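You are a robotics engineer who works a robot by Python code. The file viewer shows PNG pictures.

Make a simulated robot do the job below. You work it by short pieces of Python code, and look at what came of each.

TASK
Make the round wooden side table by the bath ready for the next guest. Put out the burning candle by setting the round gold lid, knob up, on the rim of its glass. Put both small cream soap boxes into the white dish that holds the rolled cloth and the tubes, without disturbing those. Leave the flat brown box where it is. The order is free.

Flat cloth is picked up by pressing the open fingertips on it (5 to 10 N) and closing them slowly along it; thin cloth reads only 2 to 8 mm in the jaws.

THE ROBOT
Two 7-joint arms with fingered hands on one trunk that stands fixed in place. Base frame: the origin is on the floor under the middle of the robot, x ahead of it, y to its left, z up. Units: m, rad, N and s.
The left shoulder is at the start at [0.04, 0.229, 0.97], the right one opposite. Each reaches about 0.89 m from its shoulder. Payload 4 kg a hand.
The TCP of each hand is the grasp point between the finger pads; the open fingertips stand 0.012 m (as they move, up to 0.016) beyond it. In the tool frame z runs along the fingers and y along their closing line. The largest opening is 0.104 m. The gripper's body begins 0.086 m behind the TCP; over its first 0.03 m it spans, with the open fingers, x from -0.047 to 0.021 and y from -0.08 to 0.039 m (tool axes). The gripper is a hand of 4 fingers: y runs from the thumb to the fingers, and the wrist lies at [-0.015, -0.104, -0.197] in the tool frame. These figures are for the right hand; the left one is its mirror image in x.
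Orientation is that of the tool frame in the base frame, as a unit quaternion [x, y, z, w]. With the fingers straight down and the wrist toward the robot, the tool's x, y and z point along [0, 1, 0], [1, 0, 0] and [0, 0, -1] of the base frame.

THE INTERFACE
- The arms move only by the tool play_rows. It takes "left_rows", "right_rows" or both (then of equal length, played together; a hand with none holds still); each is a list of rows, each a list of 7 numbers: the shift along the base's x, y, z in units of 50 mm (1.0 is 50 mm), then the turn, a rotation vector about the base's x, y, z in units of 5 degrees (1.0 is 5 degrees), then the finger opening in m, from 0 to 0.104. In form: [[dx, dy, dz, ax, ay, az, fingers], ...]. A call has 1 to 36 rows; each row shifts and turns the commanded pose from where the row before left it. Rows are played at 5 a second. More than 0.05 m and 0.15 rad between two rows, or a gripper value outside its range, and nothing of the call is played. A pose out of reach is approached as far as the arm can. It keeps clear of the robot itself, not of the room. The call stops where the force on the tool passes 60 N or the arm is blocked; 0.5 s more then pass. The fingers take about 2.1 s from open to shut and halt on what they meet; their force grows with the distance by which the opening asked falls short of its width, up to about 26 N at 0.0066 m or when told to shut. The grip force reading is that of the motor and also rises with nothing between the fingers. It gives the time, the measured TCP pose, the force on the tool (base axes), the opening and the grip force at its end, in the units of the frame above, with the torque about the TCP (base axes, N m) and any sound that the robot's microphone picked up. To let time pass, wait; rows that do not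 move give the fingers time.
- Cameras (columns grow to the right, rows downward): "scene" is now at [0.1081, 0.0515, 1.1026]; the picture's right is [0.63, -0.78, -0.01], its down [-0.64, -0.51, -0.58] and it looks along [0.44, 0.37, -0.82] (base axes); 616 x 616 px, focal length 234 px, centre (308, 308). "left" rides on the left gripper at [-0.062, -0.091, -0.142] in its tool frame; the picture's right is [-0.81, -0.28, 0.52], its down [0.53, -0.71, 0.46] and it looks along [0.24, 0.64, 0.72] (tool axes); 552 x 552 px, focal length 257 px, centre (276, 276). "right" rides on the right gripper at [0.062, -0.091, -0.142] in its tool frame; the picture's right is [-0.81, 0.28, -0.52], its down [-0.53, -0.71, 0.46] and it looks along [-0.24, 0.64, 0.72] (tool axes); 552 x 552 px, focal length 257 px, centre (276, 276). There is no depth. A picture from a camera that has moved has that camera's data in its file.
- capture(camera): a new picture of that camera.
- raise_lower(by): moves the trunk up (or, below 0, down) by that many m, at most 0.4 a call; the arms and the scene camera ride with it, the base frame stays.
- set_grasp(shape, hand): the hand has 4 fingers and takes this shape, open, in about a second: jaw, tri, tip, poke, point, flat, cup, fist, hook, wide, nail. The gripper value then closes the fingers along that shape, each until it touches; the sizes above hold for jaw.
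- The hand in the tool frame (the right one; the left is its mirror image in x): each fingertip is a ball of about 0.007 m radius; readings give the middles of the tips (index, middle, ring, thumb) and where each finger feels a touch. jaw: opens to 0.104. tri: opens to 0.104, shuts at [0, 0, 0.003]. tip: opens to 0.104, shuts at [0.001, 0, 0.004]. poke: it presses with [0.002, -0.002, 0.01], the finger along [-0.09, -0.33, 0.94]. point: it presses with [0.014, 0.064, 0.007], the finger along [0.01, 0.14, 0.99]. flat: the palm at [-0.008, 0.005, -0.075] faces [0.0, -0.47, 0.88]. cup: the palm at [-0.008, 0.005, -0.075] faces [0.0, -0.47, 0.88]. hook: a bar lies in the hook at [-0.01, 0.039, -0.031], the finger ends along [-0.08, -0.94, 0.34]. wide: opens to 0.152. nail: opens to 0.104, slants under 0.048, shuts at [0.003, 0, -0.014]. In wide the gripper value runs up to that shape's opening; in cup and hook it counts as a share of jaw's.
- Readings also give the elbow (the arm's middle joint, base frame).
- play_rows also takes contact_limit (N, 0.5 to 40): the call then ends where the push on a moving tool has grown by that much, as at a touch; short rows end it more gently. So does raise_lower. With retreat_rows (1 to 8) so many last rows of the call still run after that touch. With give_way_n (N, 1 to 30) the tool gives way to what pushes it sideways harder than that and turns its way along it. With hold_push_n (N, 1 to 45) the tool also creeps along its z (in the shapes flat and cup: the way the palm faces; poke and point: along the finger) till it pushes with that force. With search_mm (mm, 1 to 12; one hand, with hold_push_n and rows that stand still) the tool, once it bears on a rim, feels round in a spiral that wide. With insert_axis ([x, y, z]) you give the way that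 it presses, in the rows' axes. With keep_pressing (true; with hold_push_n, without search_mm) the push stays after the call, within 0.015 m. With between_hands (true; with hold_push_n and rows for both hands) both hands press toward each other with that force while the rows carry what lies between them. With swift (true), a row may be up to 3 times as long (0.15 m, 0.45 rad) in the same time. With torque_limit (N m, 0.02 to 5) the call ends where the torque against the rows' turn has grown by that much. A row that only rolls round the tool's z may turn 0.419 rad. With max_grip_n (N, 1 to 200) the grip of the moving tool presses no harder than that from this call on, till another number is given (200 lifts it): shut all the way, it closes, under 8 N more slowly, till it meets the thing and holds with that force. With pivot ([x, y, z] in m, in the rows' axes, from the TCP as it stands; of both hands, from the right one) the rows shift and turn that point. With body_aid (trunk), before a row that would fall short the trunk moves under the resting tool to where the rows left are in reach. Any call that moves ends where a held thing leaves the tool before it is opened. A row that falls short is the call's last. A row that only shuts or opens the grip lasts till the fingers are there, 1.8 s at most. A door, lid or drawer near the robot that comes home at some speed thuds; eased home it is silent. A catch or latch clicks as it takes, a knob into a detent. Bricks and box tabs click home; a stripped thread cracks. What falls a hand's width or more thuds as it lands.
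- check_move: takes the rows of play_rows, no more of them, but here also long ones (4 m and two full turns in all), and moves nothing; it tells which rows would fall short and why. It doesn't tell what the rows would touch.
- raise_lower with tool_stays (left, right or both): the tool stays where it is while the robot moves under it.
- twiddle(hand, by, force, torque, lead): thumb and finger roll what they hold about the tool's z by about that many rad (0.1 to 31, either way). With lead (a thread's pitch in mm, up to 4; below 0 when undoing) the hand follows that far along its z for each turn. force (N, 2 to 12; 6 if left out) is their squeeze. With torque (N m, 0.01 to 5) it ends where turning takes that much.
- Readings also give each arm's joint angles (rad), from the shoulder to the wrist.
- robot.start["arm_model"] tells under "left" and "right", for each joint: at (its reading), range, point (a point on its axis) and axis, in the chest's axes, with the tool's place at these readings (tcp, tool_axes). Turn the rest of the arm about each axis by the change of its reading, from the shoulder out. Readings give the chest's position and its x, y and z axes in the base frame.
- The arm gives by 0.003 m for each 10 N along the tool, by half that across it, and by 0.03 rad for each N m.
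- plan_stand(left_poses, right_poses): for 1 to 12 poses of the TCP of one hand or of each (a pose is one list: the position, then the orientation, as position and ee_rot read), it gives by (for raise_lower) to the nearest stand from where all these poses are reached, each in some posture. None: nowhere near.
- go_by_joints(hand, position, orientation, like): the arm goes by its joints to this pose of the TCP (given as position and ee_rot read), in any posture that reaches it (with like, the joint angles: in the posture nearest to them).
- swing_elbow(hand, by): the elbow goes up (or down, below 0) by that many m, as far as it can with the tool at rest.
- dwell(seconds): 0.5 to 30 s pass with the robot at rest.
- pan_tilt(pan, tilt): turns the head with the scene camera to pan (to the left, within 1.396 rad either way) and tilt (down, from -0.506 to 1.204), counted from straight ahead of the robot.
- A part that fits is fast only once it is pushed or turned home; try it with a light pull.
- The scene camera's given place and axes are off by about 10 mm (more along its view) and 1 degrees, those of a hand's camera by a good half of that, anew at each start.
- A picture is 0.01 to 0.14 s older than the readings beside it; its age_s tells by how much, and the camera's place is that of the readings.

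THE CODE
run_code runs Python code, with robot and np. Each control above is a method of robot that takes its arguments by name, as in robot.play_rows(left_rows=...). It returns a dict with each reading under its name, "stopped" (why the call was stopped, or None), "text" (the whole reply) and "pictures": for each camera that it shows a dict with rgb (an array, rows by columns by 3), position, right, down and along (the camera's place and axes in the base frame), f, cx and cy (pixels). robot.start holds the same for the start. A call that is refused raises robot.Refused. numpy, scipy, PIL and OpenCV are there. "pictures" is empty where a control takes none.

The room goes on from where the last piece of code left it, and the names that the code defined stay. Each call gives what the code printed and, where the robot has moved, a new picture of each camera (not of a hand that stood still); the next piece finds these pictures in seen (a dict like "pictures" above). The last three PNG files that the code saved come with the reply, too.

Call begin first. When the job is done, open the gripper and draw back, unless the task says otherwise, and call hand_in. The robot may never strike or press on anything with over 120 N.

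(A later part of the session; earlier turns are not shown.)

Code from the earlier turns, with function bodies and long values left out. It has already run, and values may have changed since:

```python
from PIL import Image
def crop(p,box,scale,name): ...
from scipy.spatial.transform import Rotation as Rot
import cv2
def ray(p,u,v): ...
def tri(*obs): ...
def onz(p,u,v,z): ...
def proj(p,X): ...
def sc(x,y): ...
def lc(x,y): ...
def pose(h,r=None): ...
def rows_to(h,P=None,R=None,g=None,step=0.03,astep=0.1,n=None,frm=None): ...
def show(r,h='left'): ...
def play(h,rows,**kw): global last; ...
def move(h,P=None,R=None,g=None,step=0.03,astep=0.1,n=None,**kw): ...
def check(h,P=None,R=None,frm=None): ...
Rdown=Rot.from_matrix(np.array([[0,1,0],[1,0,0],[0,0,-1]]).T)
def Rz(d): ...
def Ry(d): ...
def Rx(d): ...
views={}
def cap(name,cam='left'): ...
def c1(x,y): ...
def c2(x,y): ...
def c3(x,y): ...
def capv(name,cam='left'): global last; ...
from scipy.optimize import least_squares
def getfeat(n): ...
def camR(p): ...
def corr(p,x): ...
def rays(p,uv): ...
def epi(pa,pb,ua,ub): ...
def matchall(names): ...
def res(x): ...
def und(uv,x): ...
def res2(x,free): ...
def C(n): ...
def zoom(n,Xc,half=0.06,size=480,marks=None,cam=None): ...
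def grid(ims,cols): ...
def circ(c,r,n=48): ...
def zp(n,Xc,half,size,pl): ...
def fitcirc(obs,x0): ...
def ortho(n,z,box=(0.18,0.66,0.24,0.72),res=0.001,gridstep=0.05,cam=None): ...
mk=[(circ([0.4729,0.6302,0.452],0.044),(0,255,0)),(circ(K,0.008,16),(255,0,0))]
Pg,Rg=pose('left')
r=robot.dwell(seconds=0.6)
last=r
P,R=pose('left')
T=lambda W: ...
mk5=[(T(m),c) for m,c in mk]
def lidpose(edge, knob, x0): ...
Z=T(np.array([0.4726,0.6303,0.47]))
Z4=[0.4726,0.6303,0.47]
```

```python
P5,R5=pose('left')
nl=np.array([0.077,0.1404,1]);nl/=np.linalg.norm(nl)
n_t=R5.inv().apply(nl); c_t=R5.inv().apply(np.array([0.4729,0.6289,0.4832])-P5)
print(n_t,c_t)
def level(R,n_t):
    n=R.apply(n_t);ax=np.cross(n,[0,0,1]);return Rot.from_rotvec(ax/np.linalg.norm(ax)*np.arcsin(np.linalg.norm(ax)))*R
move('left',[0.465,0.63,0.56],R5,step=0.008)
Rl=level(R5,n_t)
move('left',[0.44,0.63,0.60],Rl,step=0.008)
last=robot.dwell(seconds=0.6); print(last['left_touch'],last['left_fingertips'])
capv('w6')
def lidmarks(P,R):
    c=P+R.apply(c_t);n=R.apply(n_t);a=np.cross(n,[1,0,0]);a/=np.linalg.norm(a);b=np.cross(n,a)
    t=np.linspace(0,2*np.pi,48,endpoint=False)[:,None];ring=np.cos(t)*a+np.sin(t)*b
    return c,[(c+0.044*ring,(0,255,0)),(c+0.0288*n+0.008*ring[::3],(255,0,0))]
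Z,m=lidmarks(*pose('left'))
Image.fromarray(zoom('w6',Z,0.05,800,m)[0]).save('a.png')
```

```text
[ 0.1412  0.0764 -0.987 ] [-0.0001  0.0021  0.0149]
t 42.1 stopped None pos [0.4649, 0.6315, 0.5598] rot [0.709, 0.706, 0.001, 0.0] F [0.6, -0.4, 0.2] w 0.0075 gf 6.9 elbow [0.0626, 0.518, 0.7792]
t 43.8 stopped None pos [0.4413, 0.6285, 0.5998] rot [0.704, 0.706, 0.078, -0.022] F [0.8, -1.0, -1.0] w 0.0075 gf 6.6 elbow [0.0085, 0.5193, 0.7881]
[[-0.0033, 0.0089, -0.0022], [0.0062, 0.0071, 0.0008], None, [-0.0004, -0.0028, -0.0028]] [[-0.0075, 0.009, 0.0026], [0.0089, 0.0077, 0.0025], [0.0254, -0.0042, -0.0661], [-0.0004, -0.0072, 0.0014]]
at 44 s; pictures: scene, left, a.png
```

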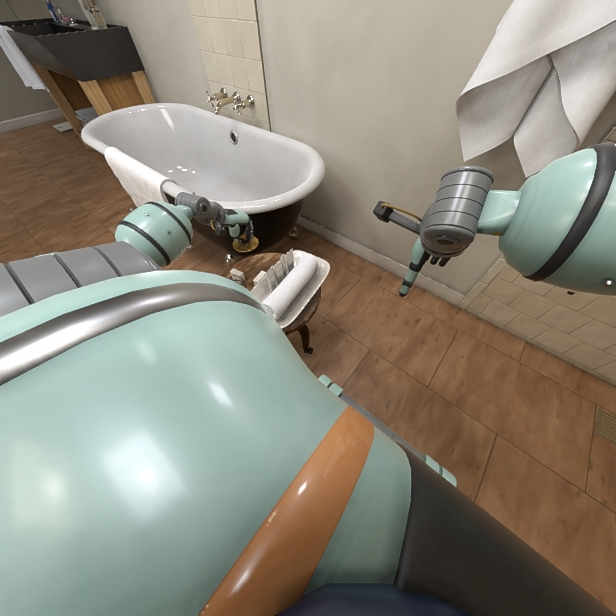

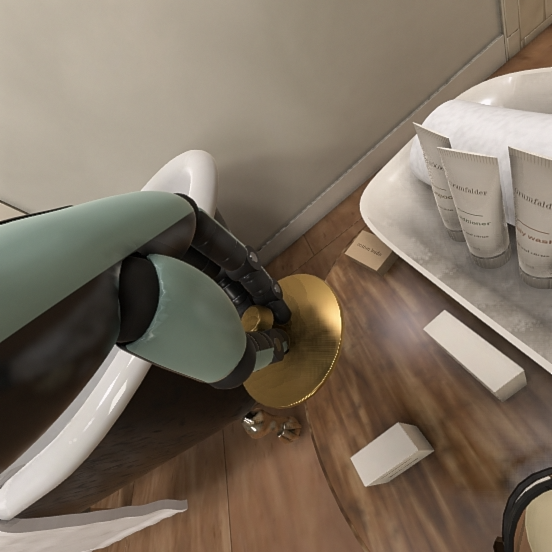

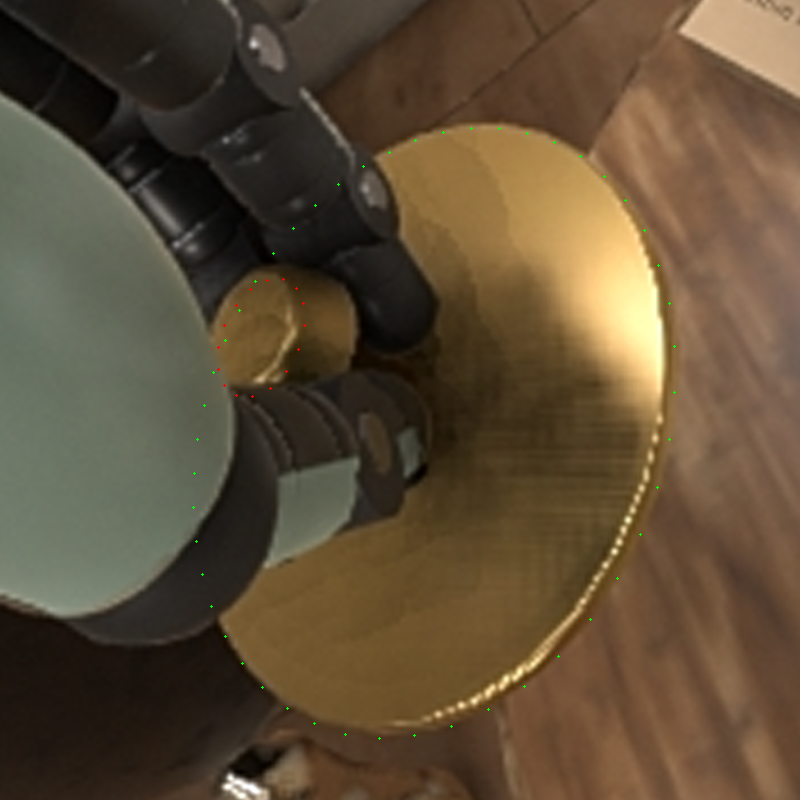

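```python
x,t,e=lidpose(zp('w6',Z,.05,800,[(400,146),(490,123),(580,155),(645,240),(673,360),(655,490),(590,615),(500,697),(385,730),(290,700),(225,635)]),zp('w6',Z,.05,800,[(256,328)]),Z)
print(x,t,e,Z)
P,R=pose('left');nl=np.array([x[3],x[4],1]);nl/=np.linalg.norm(nl)
print(R.inv().apply(nl),R.inv().apply(x[:3]-P))
Rr=Rx(25)*Rz(90)*Rdown
check('right',[0.36,0.22,0.62],Rr)
check('right',[0.36,0.22,0.64],Rx(20)*Rz(70)*Rdown)
```

```text
[ 0.4441  0.632   0.5844  0.0023 -0.0004] [ 0.1303 -0.0255] 0.00033201238199053867 [0.4434 0.632  0.5844]
[ 0.1403  0.0814 -0.9868] [-0.0002  0.0028  0.0149]
every row is in reach
right fingertips at the last pose, as now bent (base frame): [[0.352, 0.274, 0.642], [0.369, 0.275, 0.642], [0.386, 0.274, 0.645], [0.358, 0.168, 0.594]]
every row is in reach
right fingertips at the last pose, as now bent (base frame): [[0.372, 0.275, 0.658], [0.389, 0.27, 0.655], [0.404, 0.264, 0.657], [0.338, 0.169, 0.62]]
at 44 s; pictures: scene
```

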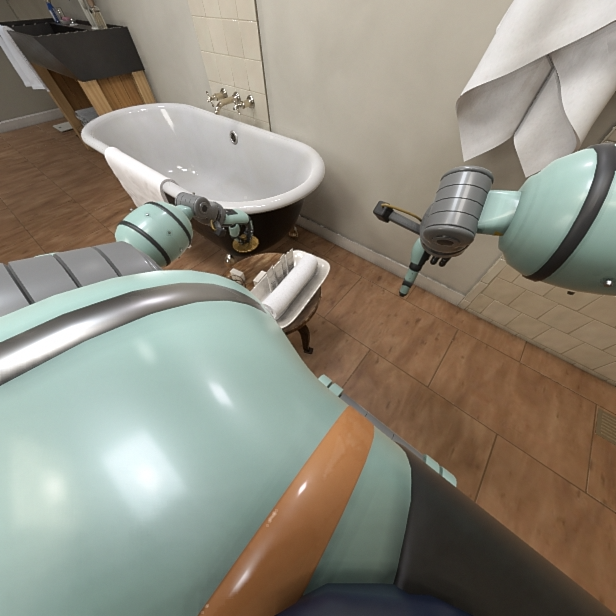

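```python
n_t=R.inv().apply(nl); c_t=R.inv().apply(x[:3]-P); Rl=level(R,n_t)
move('right',[0.38,0.24,0.64],Rx(20)*Rz(70)*Rdown,contact_limit=None) if False else move('right',[0.38,0.24,0.64],Rx(20)*Rz(70)*Rdown)
capv('r1','right')
```

```text
t 48.1 stopped None pos [0.377, 0.2414, 0.6391] rot [0.172, 0.969, 0.172, -0.032] F [0.3, -0.3, 0.7] w 0.104 gf 0.1 elbow [0.3774, -0.2297, 0.8776]
at 48 s; pictures: scene, right
```

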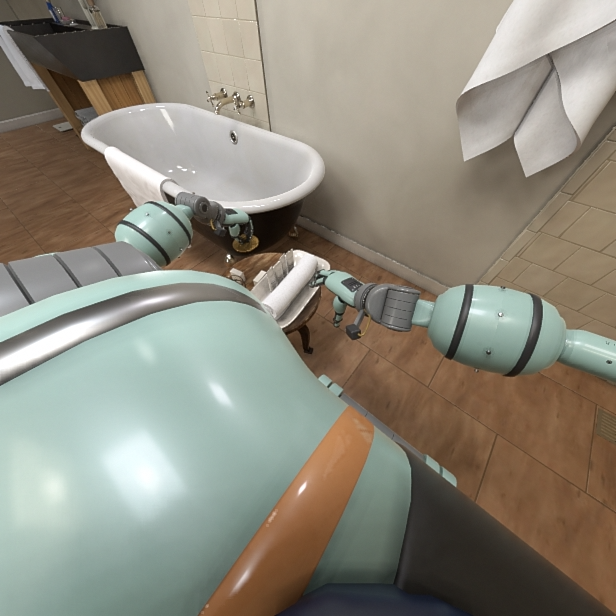

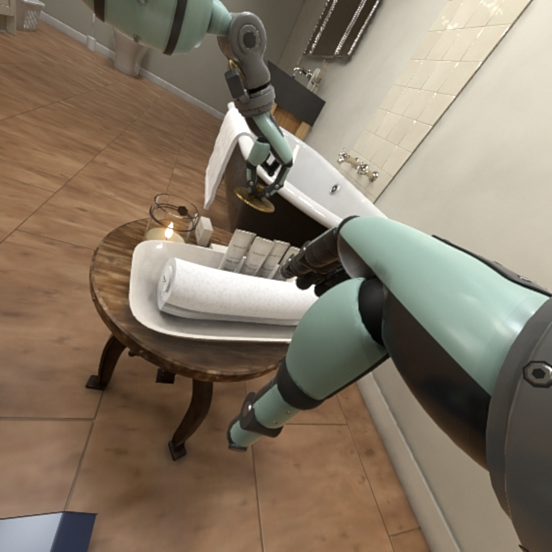

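```python
G=np.array([0.3084,0.557,0.5461])
def tcp_for(c,R): return np.array(c)-R.apply(c_t)
move('left',tcp_for(G+[0,0,0.04],Rl),Rl,step=0.015)
move('left',tcp_for(G+[0,0,0.022],Rl),Rl,step=0.008)
capv('w7');capv('r2','right')
Z,m=lidmarks(*pose('left'));print(Z,last['left_touch'])
Image.fromarray(np.hstack([zoom('w7',Z,0.06,700,m+[(circ(G,0.0346),(0,200,255))])[0],zoom('r2',G,0.07,700,cam=views['r2'])[0]])).save('a.png')
```

```text
t 50.8 stopped None pos [0.3037, 0.5528, 0.6016] rot [0.704, 0.706, 0.079, -0.021] F [-0.2, 0.0, -0.7] w 0.005 gf 7.0 elbow [-0.1293, 0.4544, 0.7676]
t 51.7 stopped None pos [0.3051, 0.5564, 0.5819] rot [0.704, 0.706, 0.078, -0.021] F [0.0, -0.5, 0.1] w 0.0051 gf 7.1 elbow [-0.1274, 0.4522, 0.7647]
[0.3091 0.5583 0.5673] [[-0.0061, 0.0083, 0.0], [0.0057, 0.0068, 0.0009], None, [-0.0019, -0.0049, -0.0004]]
at 52 s; pictures: scene, left, a.png
```

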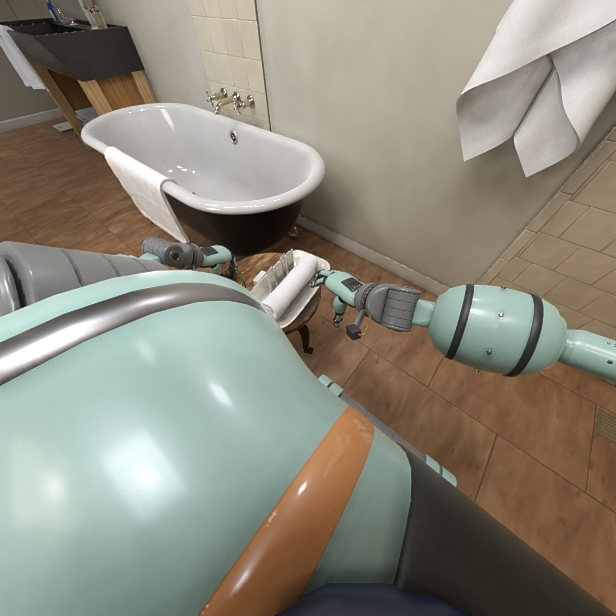

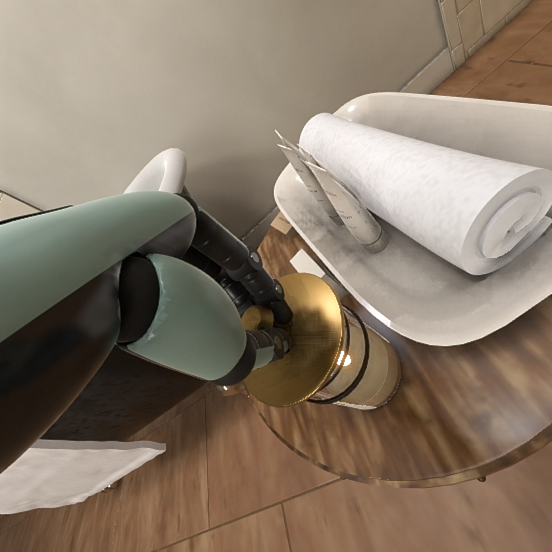

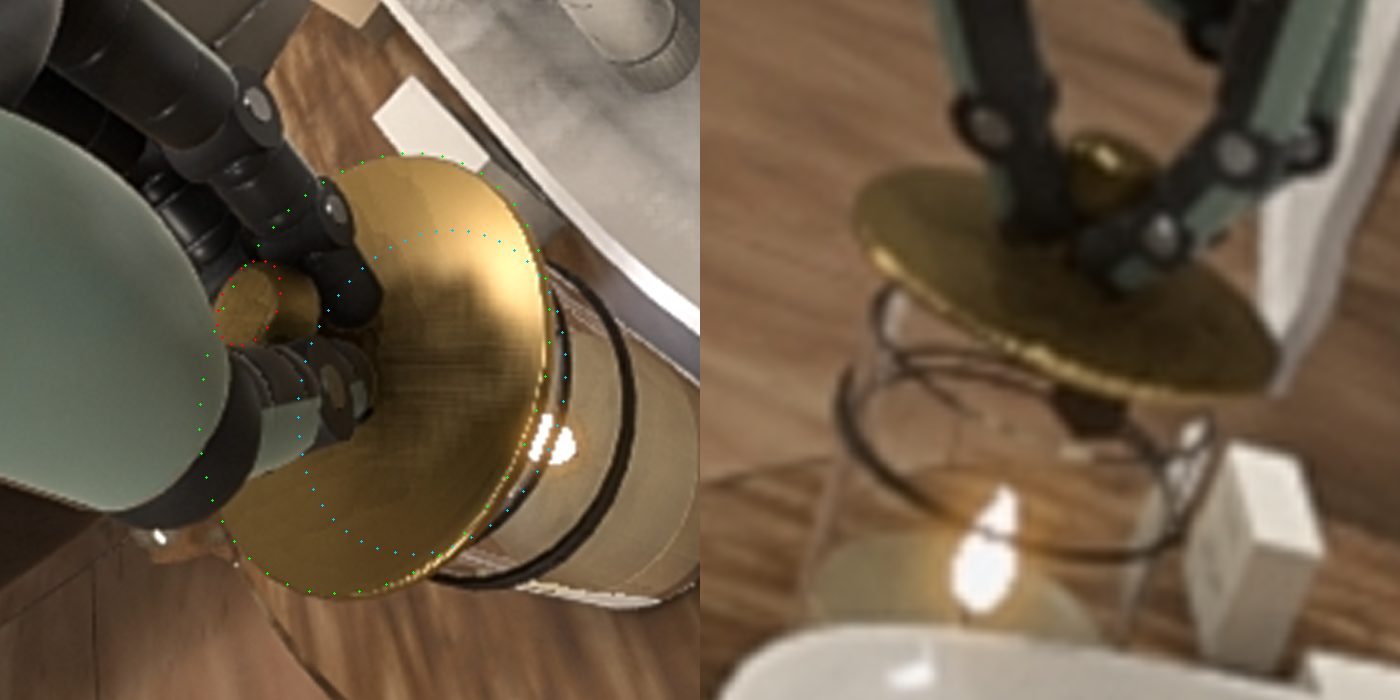

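```python
r=play('left',[[0,-0.0001/0.05,-0.003/0.05,0,0,0,0]]*4,contact_limit=2)
r=play('left',[[0,0,-0.001/0.05,0,0,0,0]]*10,contact_limit=1.5)
last=robot.dwell(seconds=0.6); print(last['left_mean force'],last['left_touch'],last['left_moment'])
capv('w8');capv('r3','right')
Z,m=lidmarks(*pose('left'));print(Z)
Image.fromarray(np.hstack([zoom('w8',Z,0.06,700,m+[(circ(G,0.0346),(0,200,255))])[0],zoom('r3',G,0.07,700,cam=views['r3'])[0]])).save('a.png')
```

```text
t 52.9 stopped None pos [0.3055, 0.5561, 0.5697] rot [0.704, 0.706, 0.078, -0.023] F [-0.4, 0.3, -1.4] w 0.0051 gf 6.7 elbow [-0.1257, 0.4487, 0.7622]
t 55.2 stopped stopped in row 9 (left hand): the force on the tool changed by as much as was asked; the commanded pose now lies on the row's line, as far along as the tool got pos [0.3054, 0.5559, 0.5637] rot [0.704, 0.706, 0.078, -0.022] F [0.4, -0.7, -1.0] w 0.0053 gf 7.1 elbow [-0.1249, 0.4499, 0.7577]
[-0.04, -0.24, -0.43] [[-0.006, 0.0079, -0.0008], [0.0063, 0.0064, 0.0034], None, [-0.0013, -0.0043, -0.0006]] [0.0, 0.01, 0.02]
[0.3094 0.5578 0.5491]
at 56 s; pictures: scene, left, a.png
```

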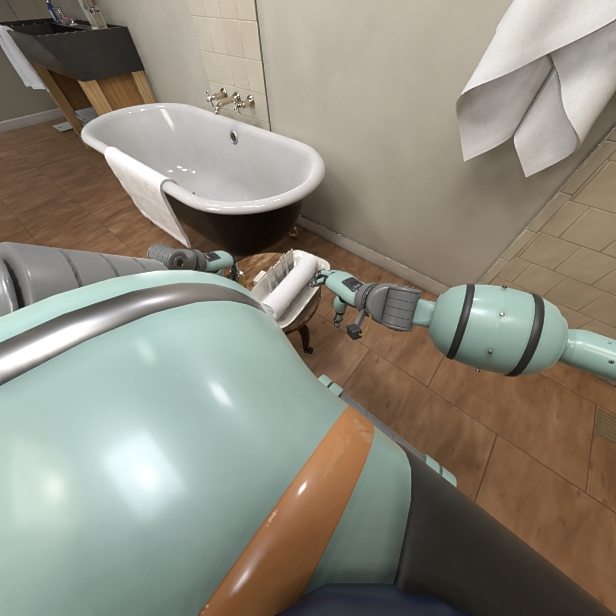

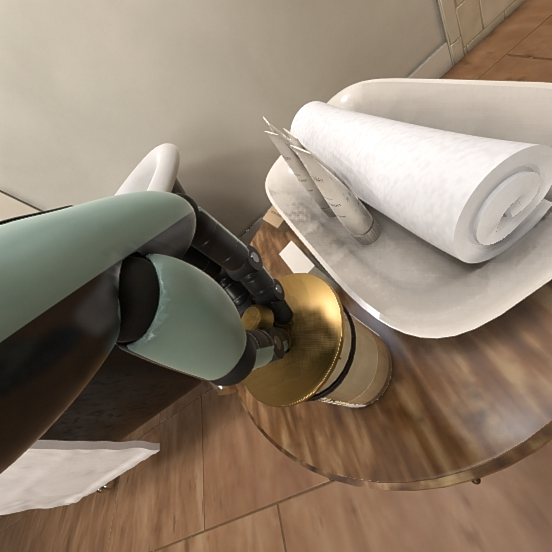

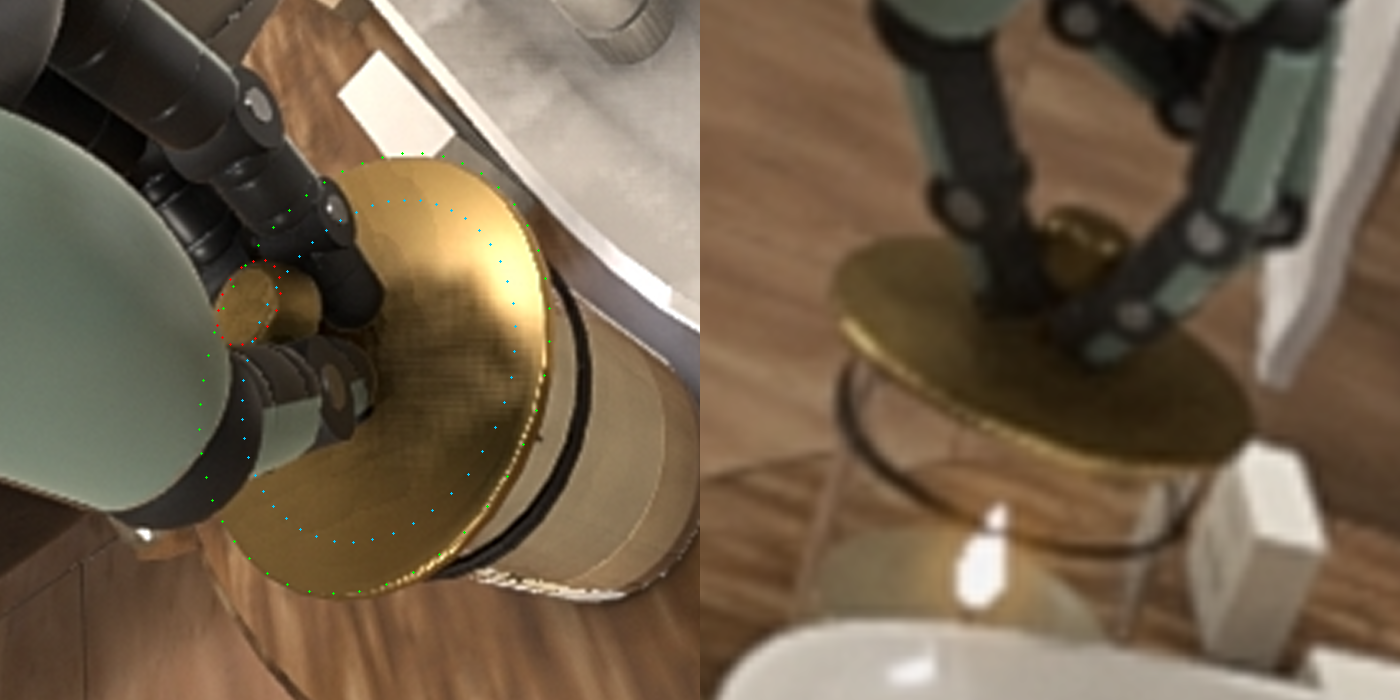

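```python
play('left',[[0,0,-0.0005/0.05,0,0,0,0]])
r=play('left',[[0,0,0,0,0,0,0.009],[0,0,0,0,0,0,0.014],[0,0,0,0,0,0,0.018]])
print(r.get('left_touch'),r['left_fingertips'])
r=play('left',[[0,0,0.001/0.05,0,0,0,0.023],[0,0,0.001/0.05,0,0,0,0.028],[0,0,0.001/0.05,0,0,0,0.034],[0,0,0,0,0,0,0.042]])
print(r.get('left_touch'),r['left_fingertips'])
capv('w9');capv('r4','right')
Lm=[(circ(G+[0,0,0.003],0.044),(0,255,0)),(circ(G+[0,0,0.0318],0.008,16),(255,0,0))]
Image.fromarray(np.hstack([zoom('w9',G,0.06,700,Lm)[0],zoom('r4',G,0.07,700,cam=views['r4'])[0]])).save('a.png')
```

```text
t 56.2 stopped None pos [0.3055, 0.5559, 0.5637] rot [0.704, 0.706, 0.078, -0.022] F [0.0, -1.1, -0.6] w 0.0054 gf 7.1 elbow [-0.1249, 0.4499, 0.7577]
t 57.7 stopped None pos [0.3065, 0.5576, 0.5643] rot [0.704, 0.706, 0.078, -0.022] F [0.0, -0.4, 1.7] w 0.0178 gf 0.0 elbow [-0.1247, 0.4492, 0.7606]
[None, None, None, [-0.0043, -0.0194, 0.0123]] [[-0.0085, 0.0147, 0.0034], [0.0093, 0.0148, 0.0037], [0.0245, -0.0073, -0.0572], [-0.0003, -0.0155, 0.0029]]
t 59.3 stopped None pos [0.3044, 0.5563, 0.5653] rot [0.704, 0.706, 0.078, -0.022] F [0.3, -0.2, 1.3] w 0.0398 gf 0.0 elbow [-0.1299, 0.446, 0.7606]
None [[-0.0082, 0.0279, 0.0034], [0.0094, 0.0283, 0.0043], [0.0246, -0.0065, -0.0548], [-0.0003, -0.0293, 0.0028]]
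at 59 s; pictures: scene, left, a.png
```

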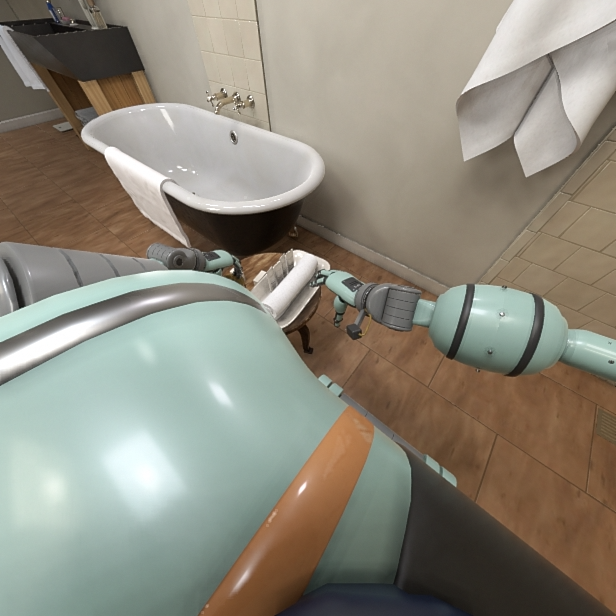

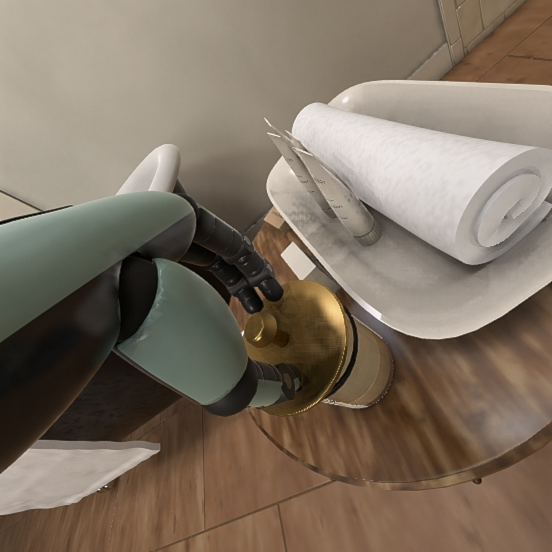

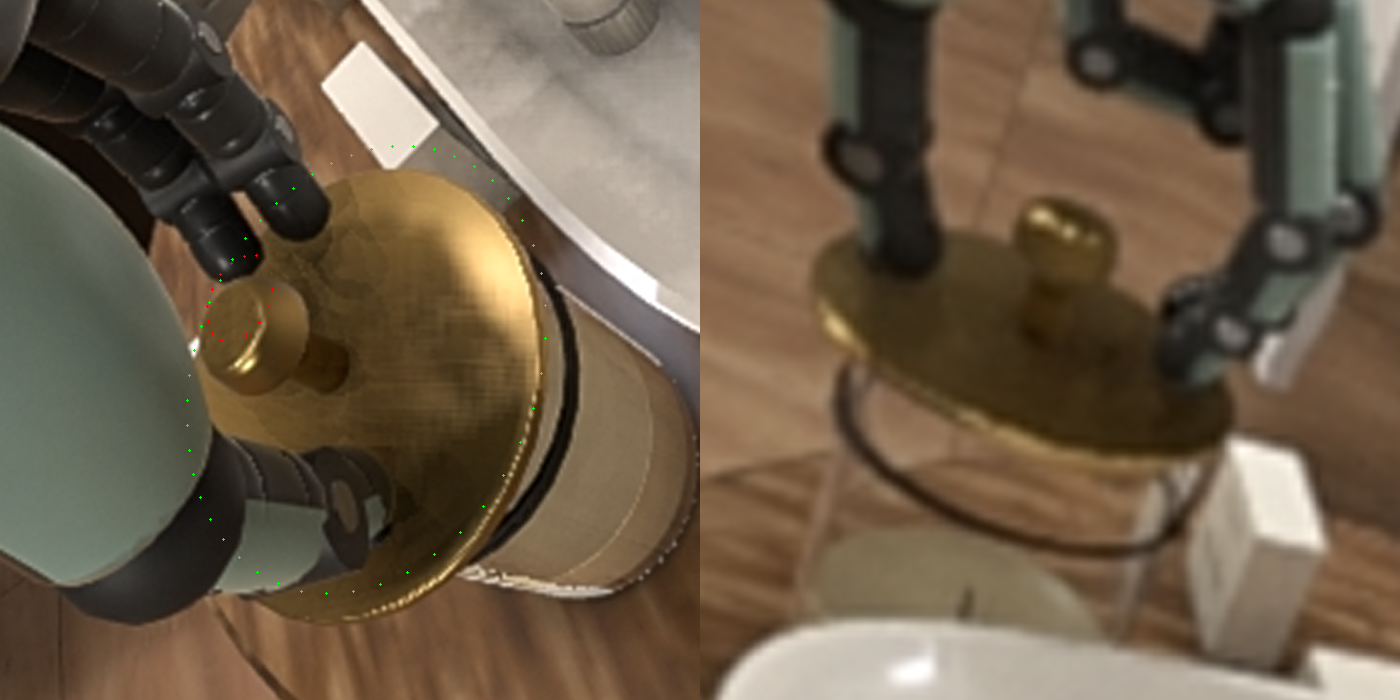

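```python
play('left',[[0,0,0.004/0.05,0,0,0,0.042]]*3)
move('left',[0.305,0.557,0.62],Rdown,step=0.01)
robot.dwell(seconds=0.5);capv('x1')
move('left',[0.30,0.62,0.64],Rz(-25)*Rdown,step=0.015)
robot.dwell(seconds=0.5);capv('x2')
Image.fromarray(np.hstack([zoom('x1',G,0.06,700,Lm)[0],zoom('x2',G,0.06,700,Lm)[0]])).save('a.png')
```

```text
t 60.1 stopped None pos [0.3066, 0.5575, 0.5785] rot [0.704, 0.706, 0.078, -0.022] F [-0.3, -0.5, 0.0] w 0.0398 gf 0.1 elbow [-0.1273, 0.451, 0.7645]
t 61.4 stopped None pos [0.3041, 0.5555, 0.6194] rot [0.705, 0.709, -0.001, 0.002] F [-0.5, 0.3, 0.7] w 0.0398 gf 0.1 elbow [-0.1124, 0.4797, 0.7873]
t 63.4 stopped None pos [0.3003, 0.6197, 0.6409] rot [0.845, 0.534, -0.001, 0.001] F [0.0, 0.3, -0.8] w 0.0403 gf 0.0 elbow [-0.0708, 0.5167, 0.817]
at 64 s; pictures: scene, left, a.png
```

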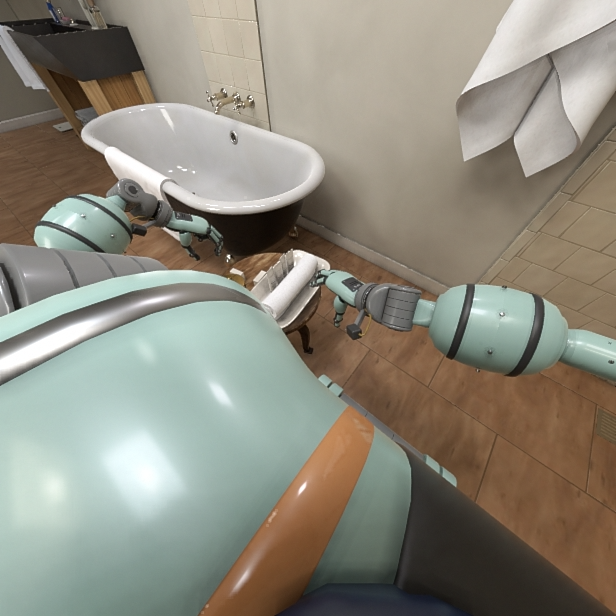

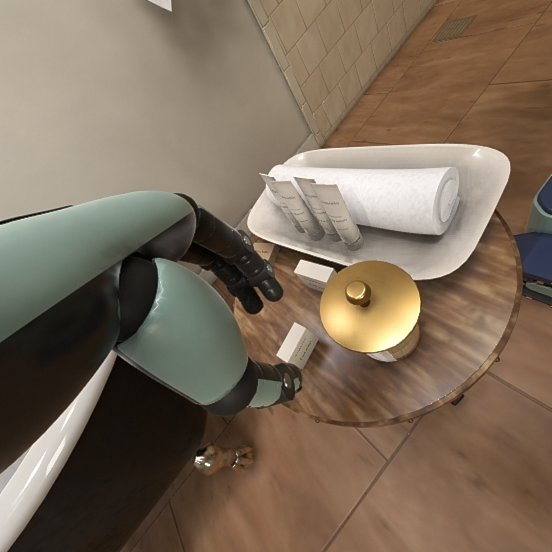

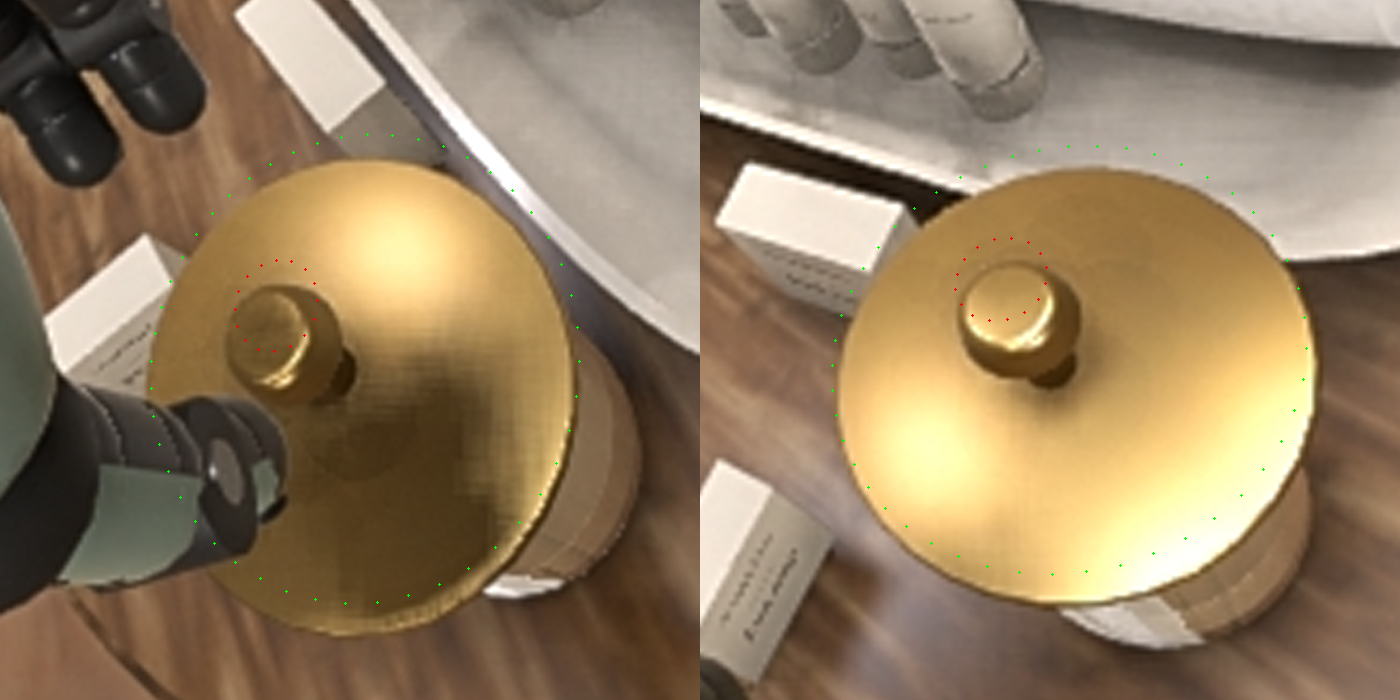

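```python
e1=zp('x1',G,.06,700,[(148,385),(200,240),(370,158),(520,235),(577,400),(520,550),(355,636),(250,605)])
e2=zp('x2',G,.06,700,[(838,390),(920,230),(1090,166),(1260,235),(1320,370),(1240,535),(1060,606),(900,540)])
k=zp('x1',G,.06,700,[(269,331)])+zp('x2',G,.06,700,[(1003,303)])
print(lidpose(e1+e2,k,G)); print(lidpose(e1,k[:1],G)); print(lidpose(e2,k[1:],G)); print(tri(*k))
```

```text
(array([0.3046, 0.5602, 0.5485, 0.005 , 0.0016]), array([0.2848, 0.0935]), np.float64(0.00037014699374049675))
(array([ 0.3046,  0.5601,  0.5484, -0.0033, -0.0029]), array([-0.1919, -0.1676]), np.float64(0.0003863972556886051))
(array([0.3043, 0.5604, 0.5492, 0.0181, 0.0087]), array([1.0381, 0.5008]), np.float64(0.0002573025769807599))
(array([0.3056, 0.5603, 0.5766]), [0.0002, 0.0002])
at 64 s; pictures: none, as the robot has not moved
```

```python
Lp=np.array([0.3048,0.5602])
move('left',[Lp[0]-0.001,Lp[1],0.62],Rdown,step=0.015,g=0.04)
move('left',[Lp[0]-0.001,Lp[1],0.59],Rdown,step=0.008)
move('left',[Lp[0]-0.001,Lp[1],0.576],Rdown,step=0.004,contact_limit=2.5)
capv('x3')
Lm2=[(circ([*Lp,0.5485],0.044),(0,255,0)),(circ([*Lp,0.5773],0.008,16),(255,0,0))]
Image.fromarray(zoom('x3',G,0.06,700,Lm2)[0]).save('a.png')
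```

```text
t 65.4 stopped None pos [0.3047, 0.5609, 0.6191] rot [0.705, 0.709, 0.005, -0.003] F [-0.2, 0.1, -0.2] w 0.0391 gf 0.0 elbow [-0.1144, 0.4851, 0.7926]
t 66.6 stopped None pos [0.3025, 0.5606, 0.5887] rot [0.707, 0.707, -0.002, 0.0] F [0.2, 1.0, -0.1] w 0.0391 gf 0.1 elbow [-0.1142, 0.4827, 0.7838]
t 67.7 stopped None pos [0.3034, 0.5605, 0.5762] rot [0.707, 0.707, -0.003, -0.001] F [-0.3, -1.0, 0.5] w 0.0391 gf 0.1 elbow [-0.1109, 0.4793, 0.7814]
at 68 s; pictures: scene, left, a.png
```

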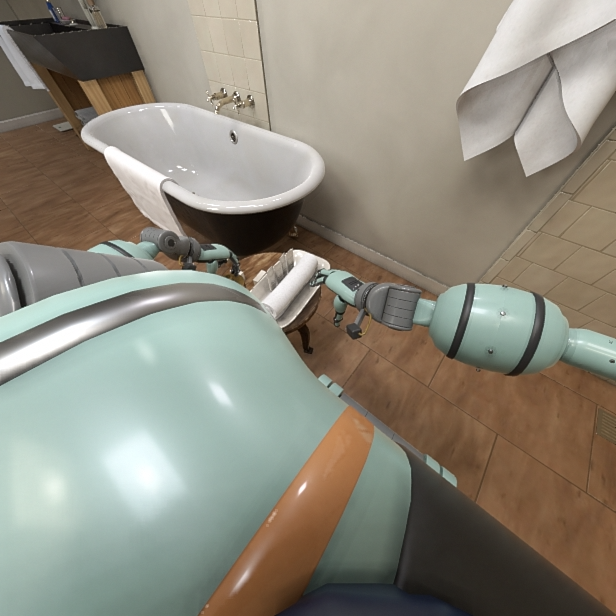

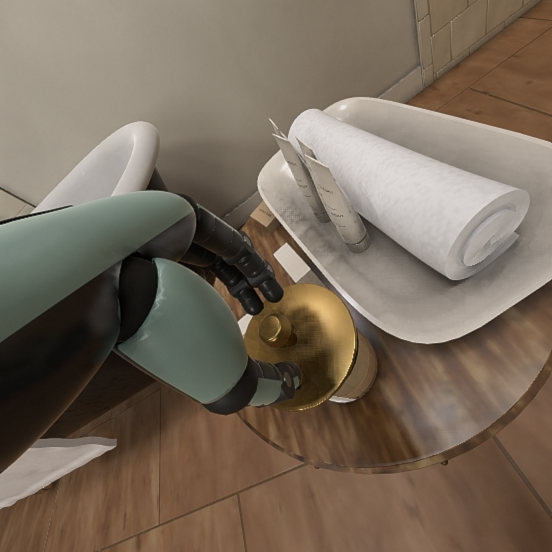

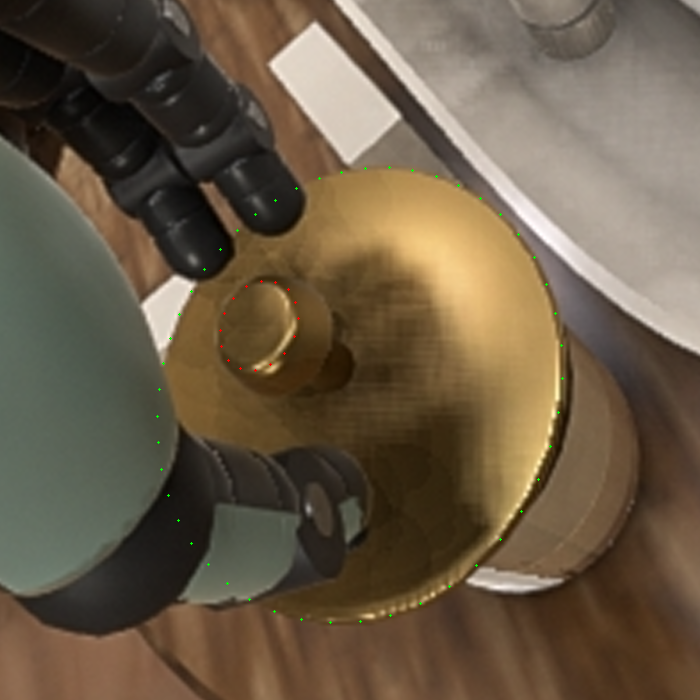

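```python
play('left',[[0,0,0,0,0,0,0.024]])
r=play('left',[[0,0,0,0,0,0,0.013]]*2,max_grip_n=2); print(r.get('left_touch'),r['left_fingertips'])
P,R=pose('left')
d=np.array([G[0]-0.0003,G[1],P[2]])-P; print(d)
r=play('left',[list(d/4/0.05)+[0,0,0,0.013]]*4); print(r.get('left_touch'),r['left_fingertips'])
capv('x4')
Image.fromarray(zoom('x4',G,0.06,700,Lm)[0]).save('a.png')
```

```text
t 68.8 stopped None pos [0.3034, 0.5607, 0.5765] rot [0.707, 0.707, -0.002, 0.0] F [-0.1, 0.1, 0.1] w 0.0231 gf 0.1 elbow [-0.1109, 0.4793, 0.7814]
t 70.2 stopped None pos [0.3032, 0.56, 0.5776] rot [0.707, 0.707, -0.002, -0.001] F [-0.2, 1.2, 1.1] w 0.0154 gf 2.3 elbow [-0.1109, 0.4793, 0.7814]
[[-0.0054, 0.0102, 0.0058], [0.0049, 0.0095, 0.0062], None, [-0.001, -0.0086, 0.0045]] [[-0.0092, 0.0144, 0.0035], [0.0093, 0.0138, 0.0027], [0.0249, -0.0073, -0.0582], [0.0, -0.0161, 0.002]]
[ 0.0049 -0.003   0.    ]
t 71.4 stopped None pos [0.3087, 0.5572, 0.5776] rot [0.707, 0.707, -0.002, -0.001] F [-0.6, 0.6, -0.1] w 0.0161 gf 1.4 elbow [-0.1093, 0.4788, 0.7812]
[[-0.0052, 0.0099, 0.0064], [0.0056, 0.0107, 0.0058], None, [0.0002, -0.0089, 0.0059]] [[-0.0092, 0.0144, 0.0035], [0.0094, 0.0142, 0.0037], [0.0249, -0.0073, -0.0582], [0.0, -0.0161, 0.002]]
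at 71 s; pictures: scene, left, a.png
```

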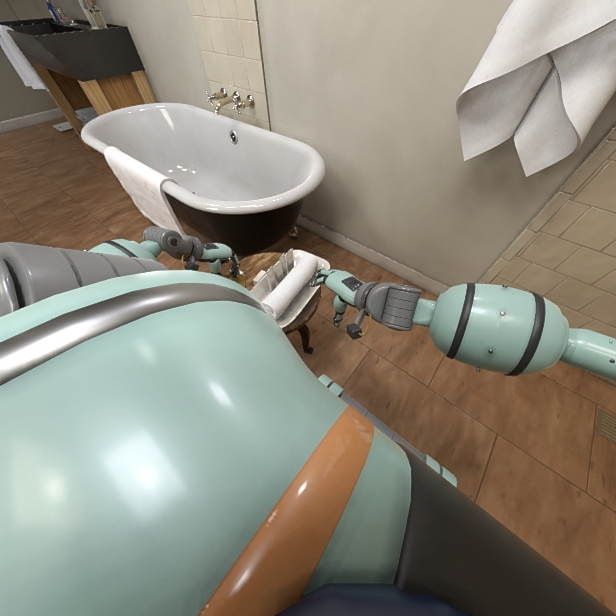

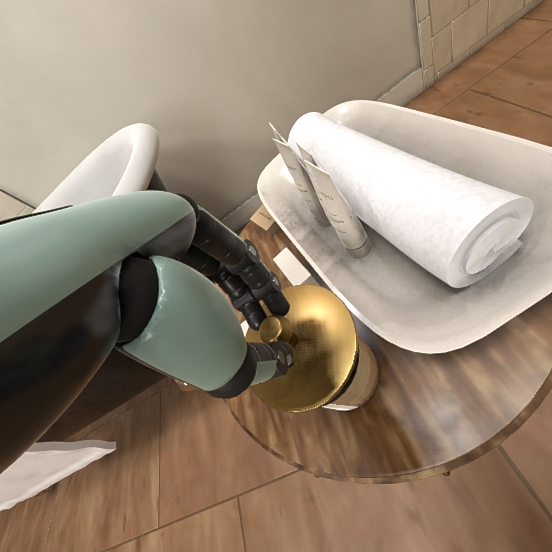

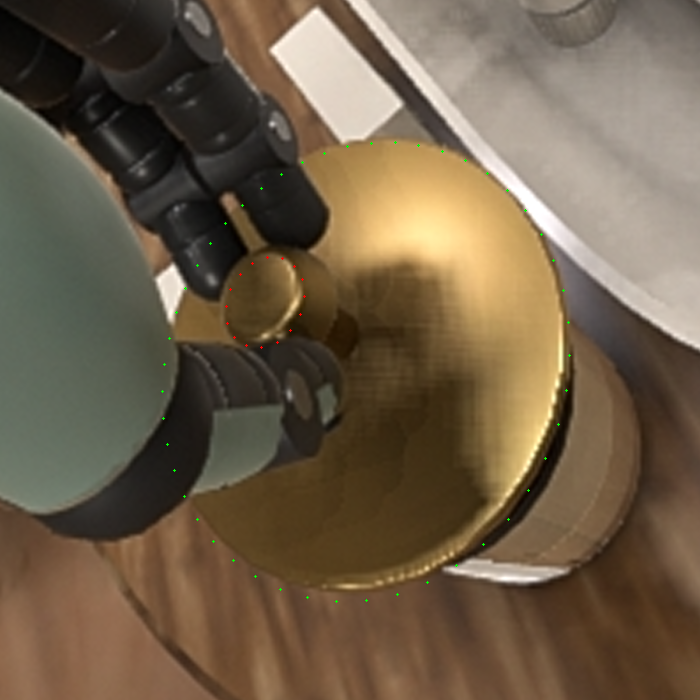

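```python
play('left',[[0,0,0,0,0,0,0.02],[0,0,0,0,0,0,0.028],[0,0,0,0,0,0,0.04]])
play('left',[[0,0,0.008/0.05,0,0,0,0.04]]*8)
robot.dwell(seconds=0.5);capv('y1')
move('left',[0.31,0.50,0.66],Rdown,step=0.02);robot.dwell(seconds=0.5);capv('y2')
move('left',[0.33,0.52,0.66],Ry(20)*Rdown,step=0.02);robot.dwell(seconds=0.5);capv('y3')
Image.fromarray(zoom('y1',G,0.06,700,Lm)[0]).save('a.png')
Image.fromarray(np.hstack([views['y2']['rgb'],views['y3']['rgb']])).save('b.png')
```

```text
t 73.1 stopped None pos [0.3086, 0.5574, 0.5771] rot [0.707, 0.707, -0.002, 0.0] F [0.1, 0.3, 0.0] w 0.0396 gf 0.1 elbow [-0.1093, 0.4788, 0.7812]
t 75.0 stopped None pos [0.3091, 0.5571, 0.6402] rot [0.707, 0.707, -0.002, -0.001] F [0.6, -0.2, 0.1] w 0.0395 gf 0.1 elbow [-0.1097, 0.4923, 0.7988]
t 76.9 stopped None pos [0.3094, 0.5004, 0.6615] rot [0.707, 0.707, -0.002, -0.001] F [-0.3, 1.5, -0.3] w 0.0395 gf 0.1 elbow [-0.1136, 0.4854, 0.7924]
t 78.6 stopped None pos [0.3304, 0.5205, 0.6595] rot [0.697, 0.696, -0.12, -0.122] F [0.6, -0.8, 0.1] w 0.0395 gf 0.0 elbow [-0.029, 0.5494, 0.8562]
at 79 s; pictures: scene, left, a.png, b.png
```

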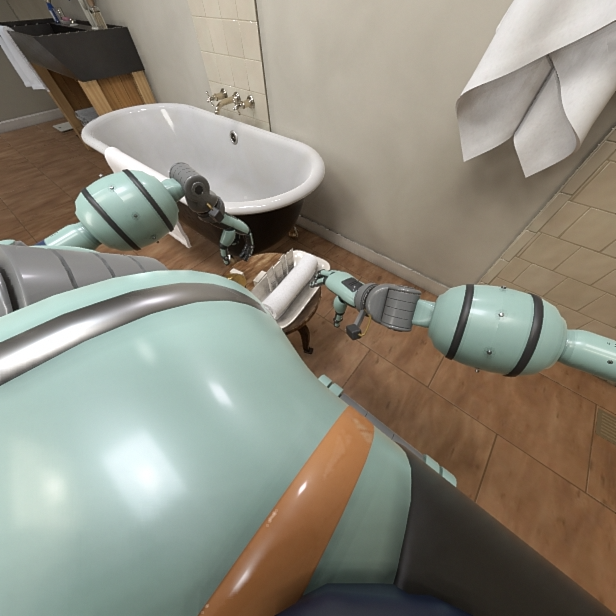

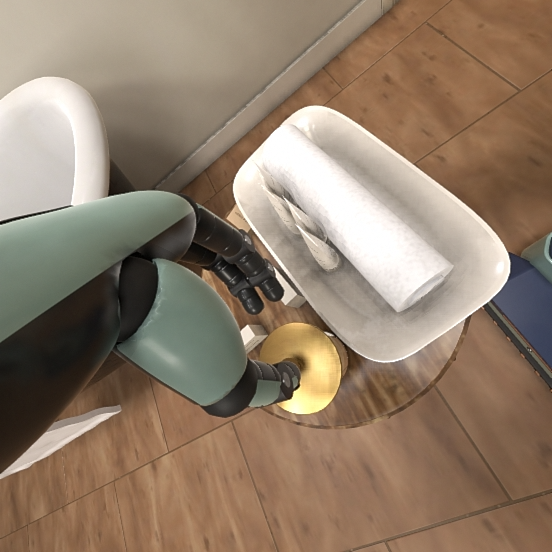

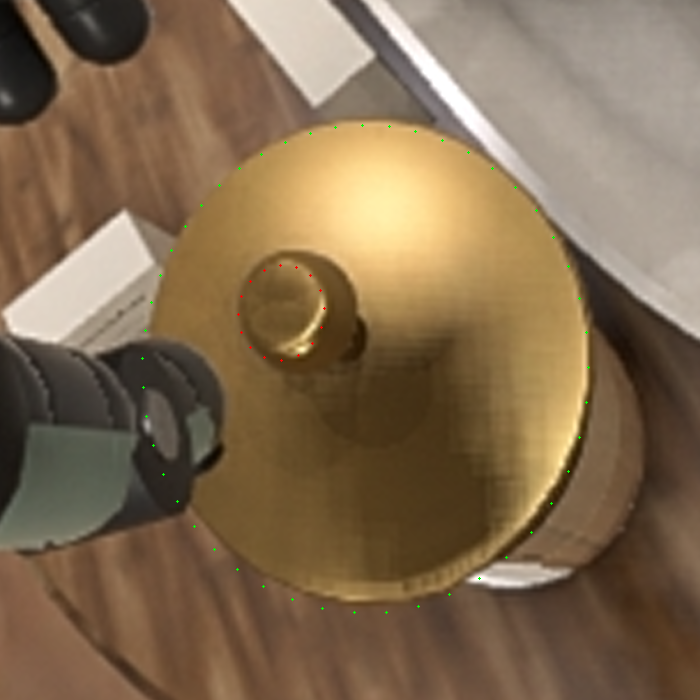

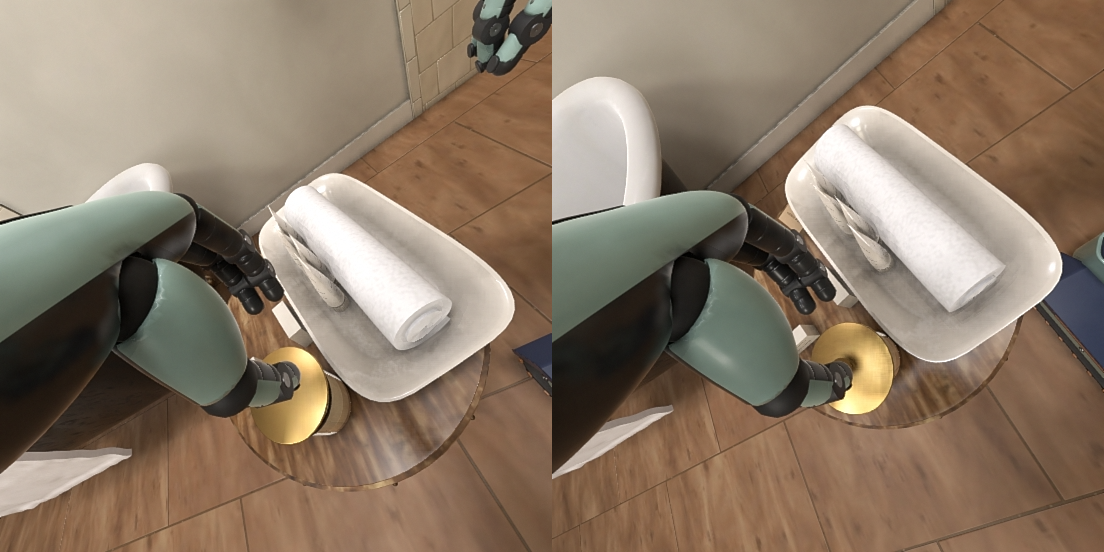

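```python
from scipy import ndimage as ndi
th=np.radians(11.0);eu=np.array([np.cos(th),np.sin(th),0]);ev=np.array([-np.sin(th),np.cos(th),0]);D0=np.array([0.44,0.44,0])
def DW(u,v,z): return D0+np.multiply.outer(u,eu)+np.multiply.outer(v,ev)+np.multiply.outer(z,[0,0,1.])
def WD(W): W=np.asarray(W);return np.stack([(W-D0)@eu,(W-D0)@ev,W[...,2]],-1)
def orthoD(n,z,box=(-0.2,0.2,-0.12,0.16),res=0.001,gs=0.02,img=None):
    p=C(n);u0,u1,v0,v1=box
    U,V=np.meshgrid(np.arange(u1,u0+1e-9,-res)-res/2,np.arange(v1,v0+1e-9,-res)-res/2,indexing='ij')
    uv=(proj(p,DW(U,V,np.full_like(U,z)))-0.5).astype(np.float32)
    im=cv2.remap(p['rgb'] if img is None else img,uv[...,0],uv[...,1],cv2.INTER_CUBIC)
    if gs:
        ov=im.copy()
        for x in np.arange(np.ceil(u0/gs)*gs,u1,gs): cv2.line(ov,(0,int(round((u1-x)/res))),(im.shape[1],int(round((u1-x)/res))),(0,160,255),1)
        for y in np.arange(np.ceil(v0/gs)*gs,v1,gs): cv2.line(ov,(int(round((v1-y)/res)),0),(int(round((v1-y)/res)),im.shape[0]),(0,160,255),1)
        im=cv2.addWeighted(ov,0.25,im,0.75,0)
        for x in np.arange(np.ceil(u0/gs)*gs,u1,gs): cv2.putText(im,'%d'%round(x*1000),(0,int((u1-x)/res)-2),0,0.35,(0,0,255))
        for y in np.arange(np.ceil(v0/gs)*gs,v1,gs): cv2.putText(im,'%d'%round(y*1000),(int((v1-y)/res)+1,10),0,0.35,(0,0,255))
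    return im
Image.fromarray(grid([orthoD(n,0.51,res=0.0006) for n in ['y3','v6','v0']],3)).save('a.png')
Image.fromarray(grid([orthoD(n,0.458,res=0.0006) for n in ['y3','v6','v5']],3)).save('b.png')
def cn(n,box,s_):
    im=views[n]['rgb'][box[1]:box[3],box[0]:box[2]].astype(float);im=np.clip((im-90)*1.7,0,255).astype(np.uint8);return cv2.resize(im,None,fx=s_,fy=s_,interpolation=cv2.INTER_CUBIC)
Image.fromarray(np.hstack([cn('w8',(252,60,552,360),2.5),cn('y2',(252,130,552,430),2.5)])).save('c.png')
```

```text
at 79 s; pictures: a.png, b.png, c.png
```

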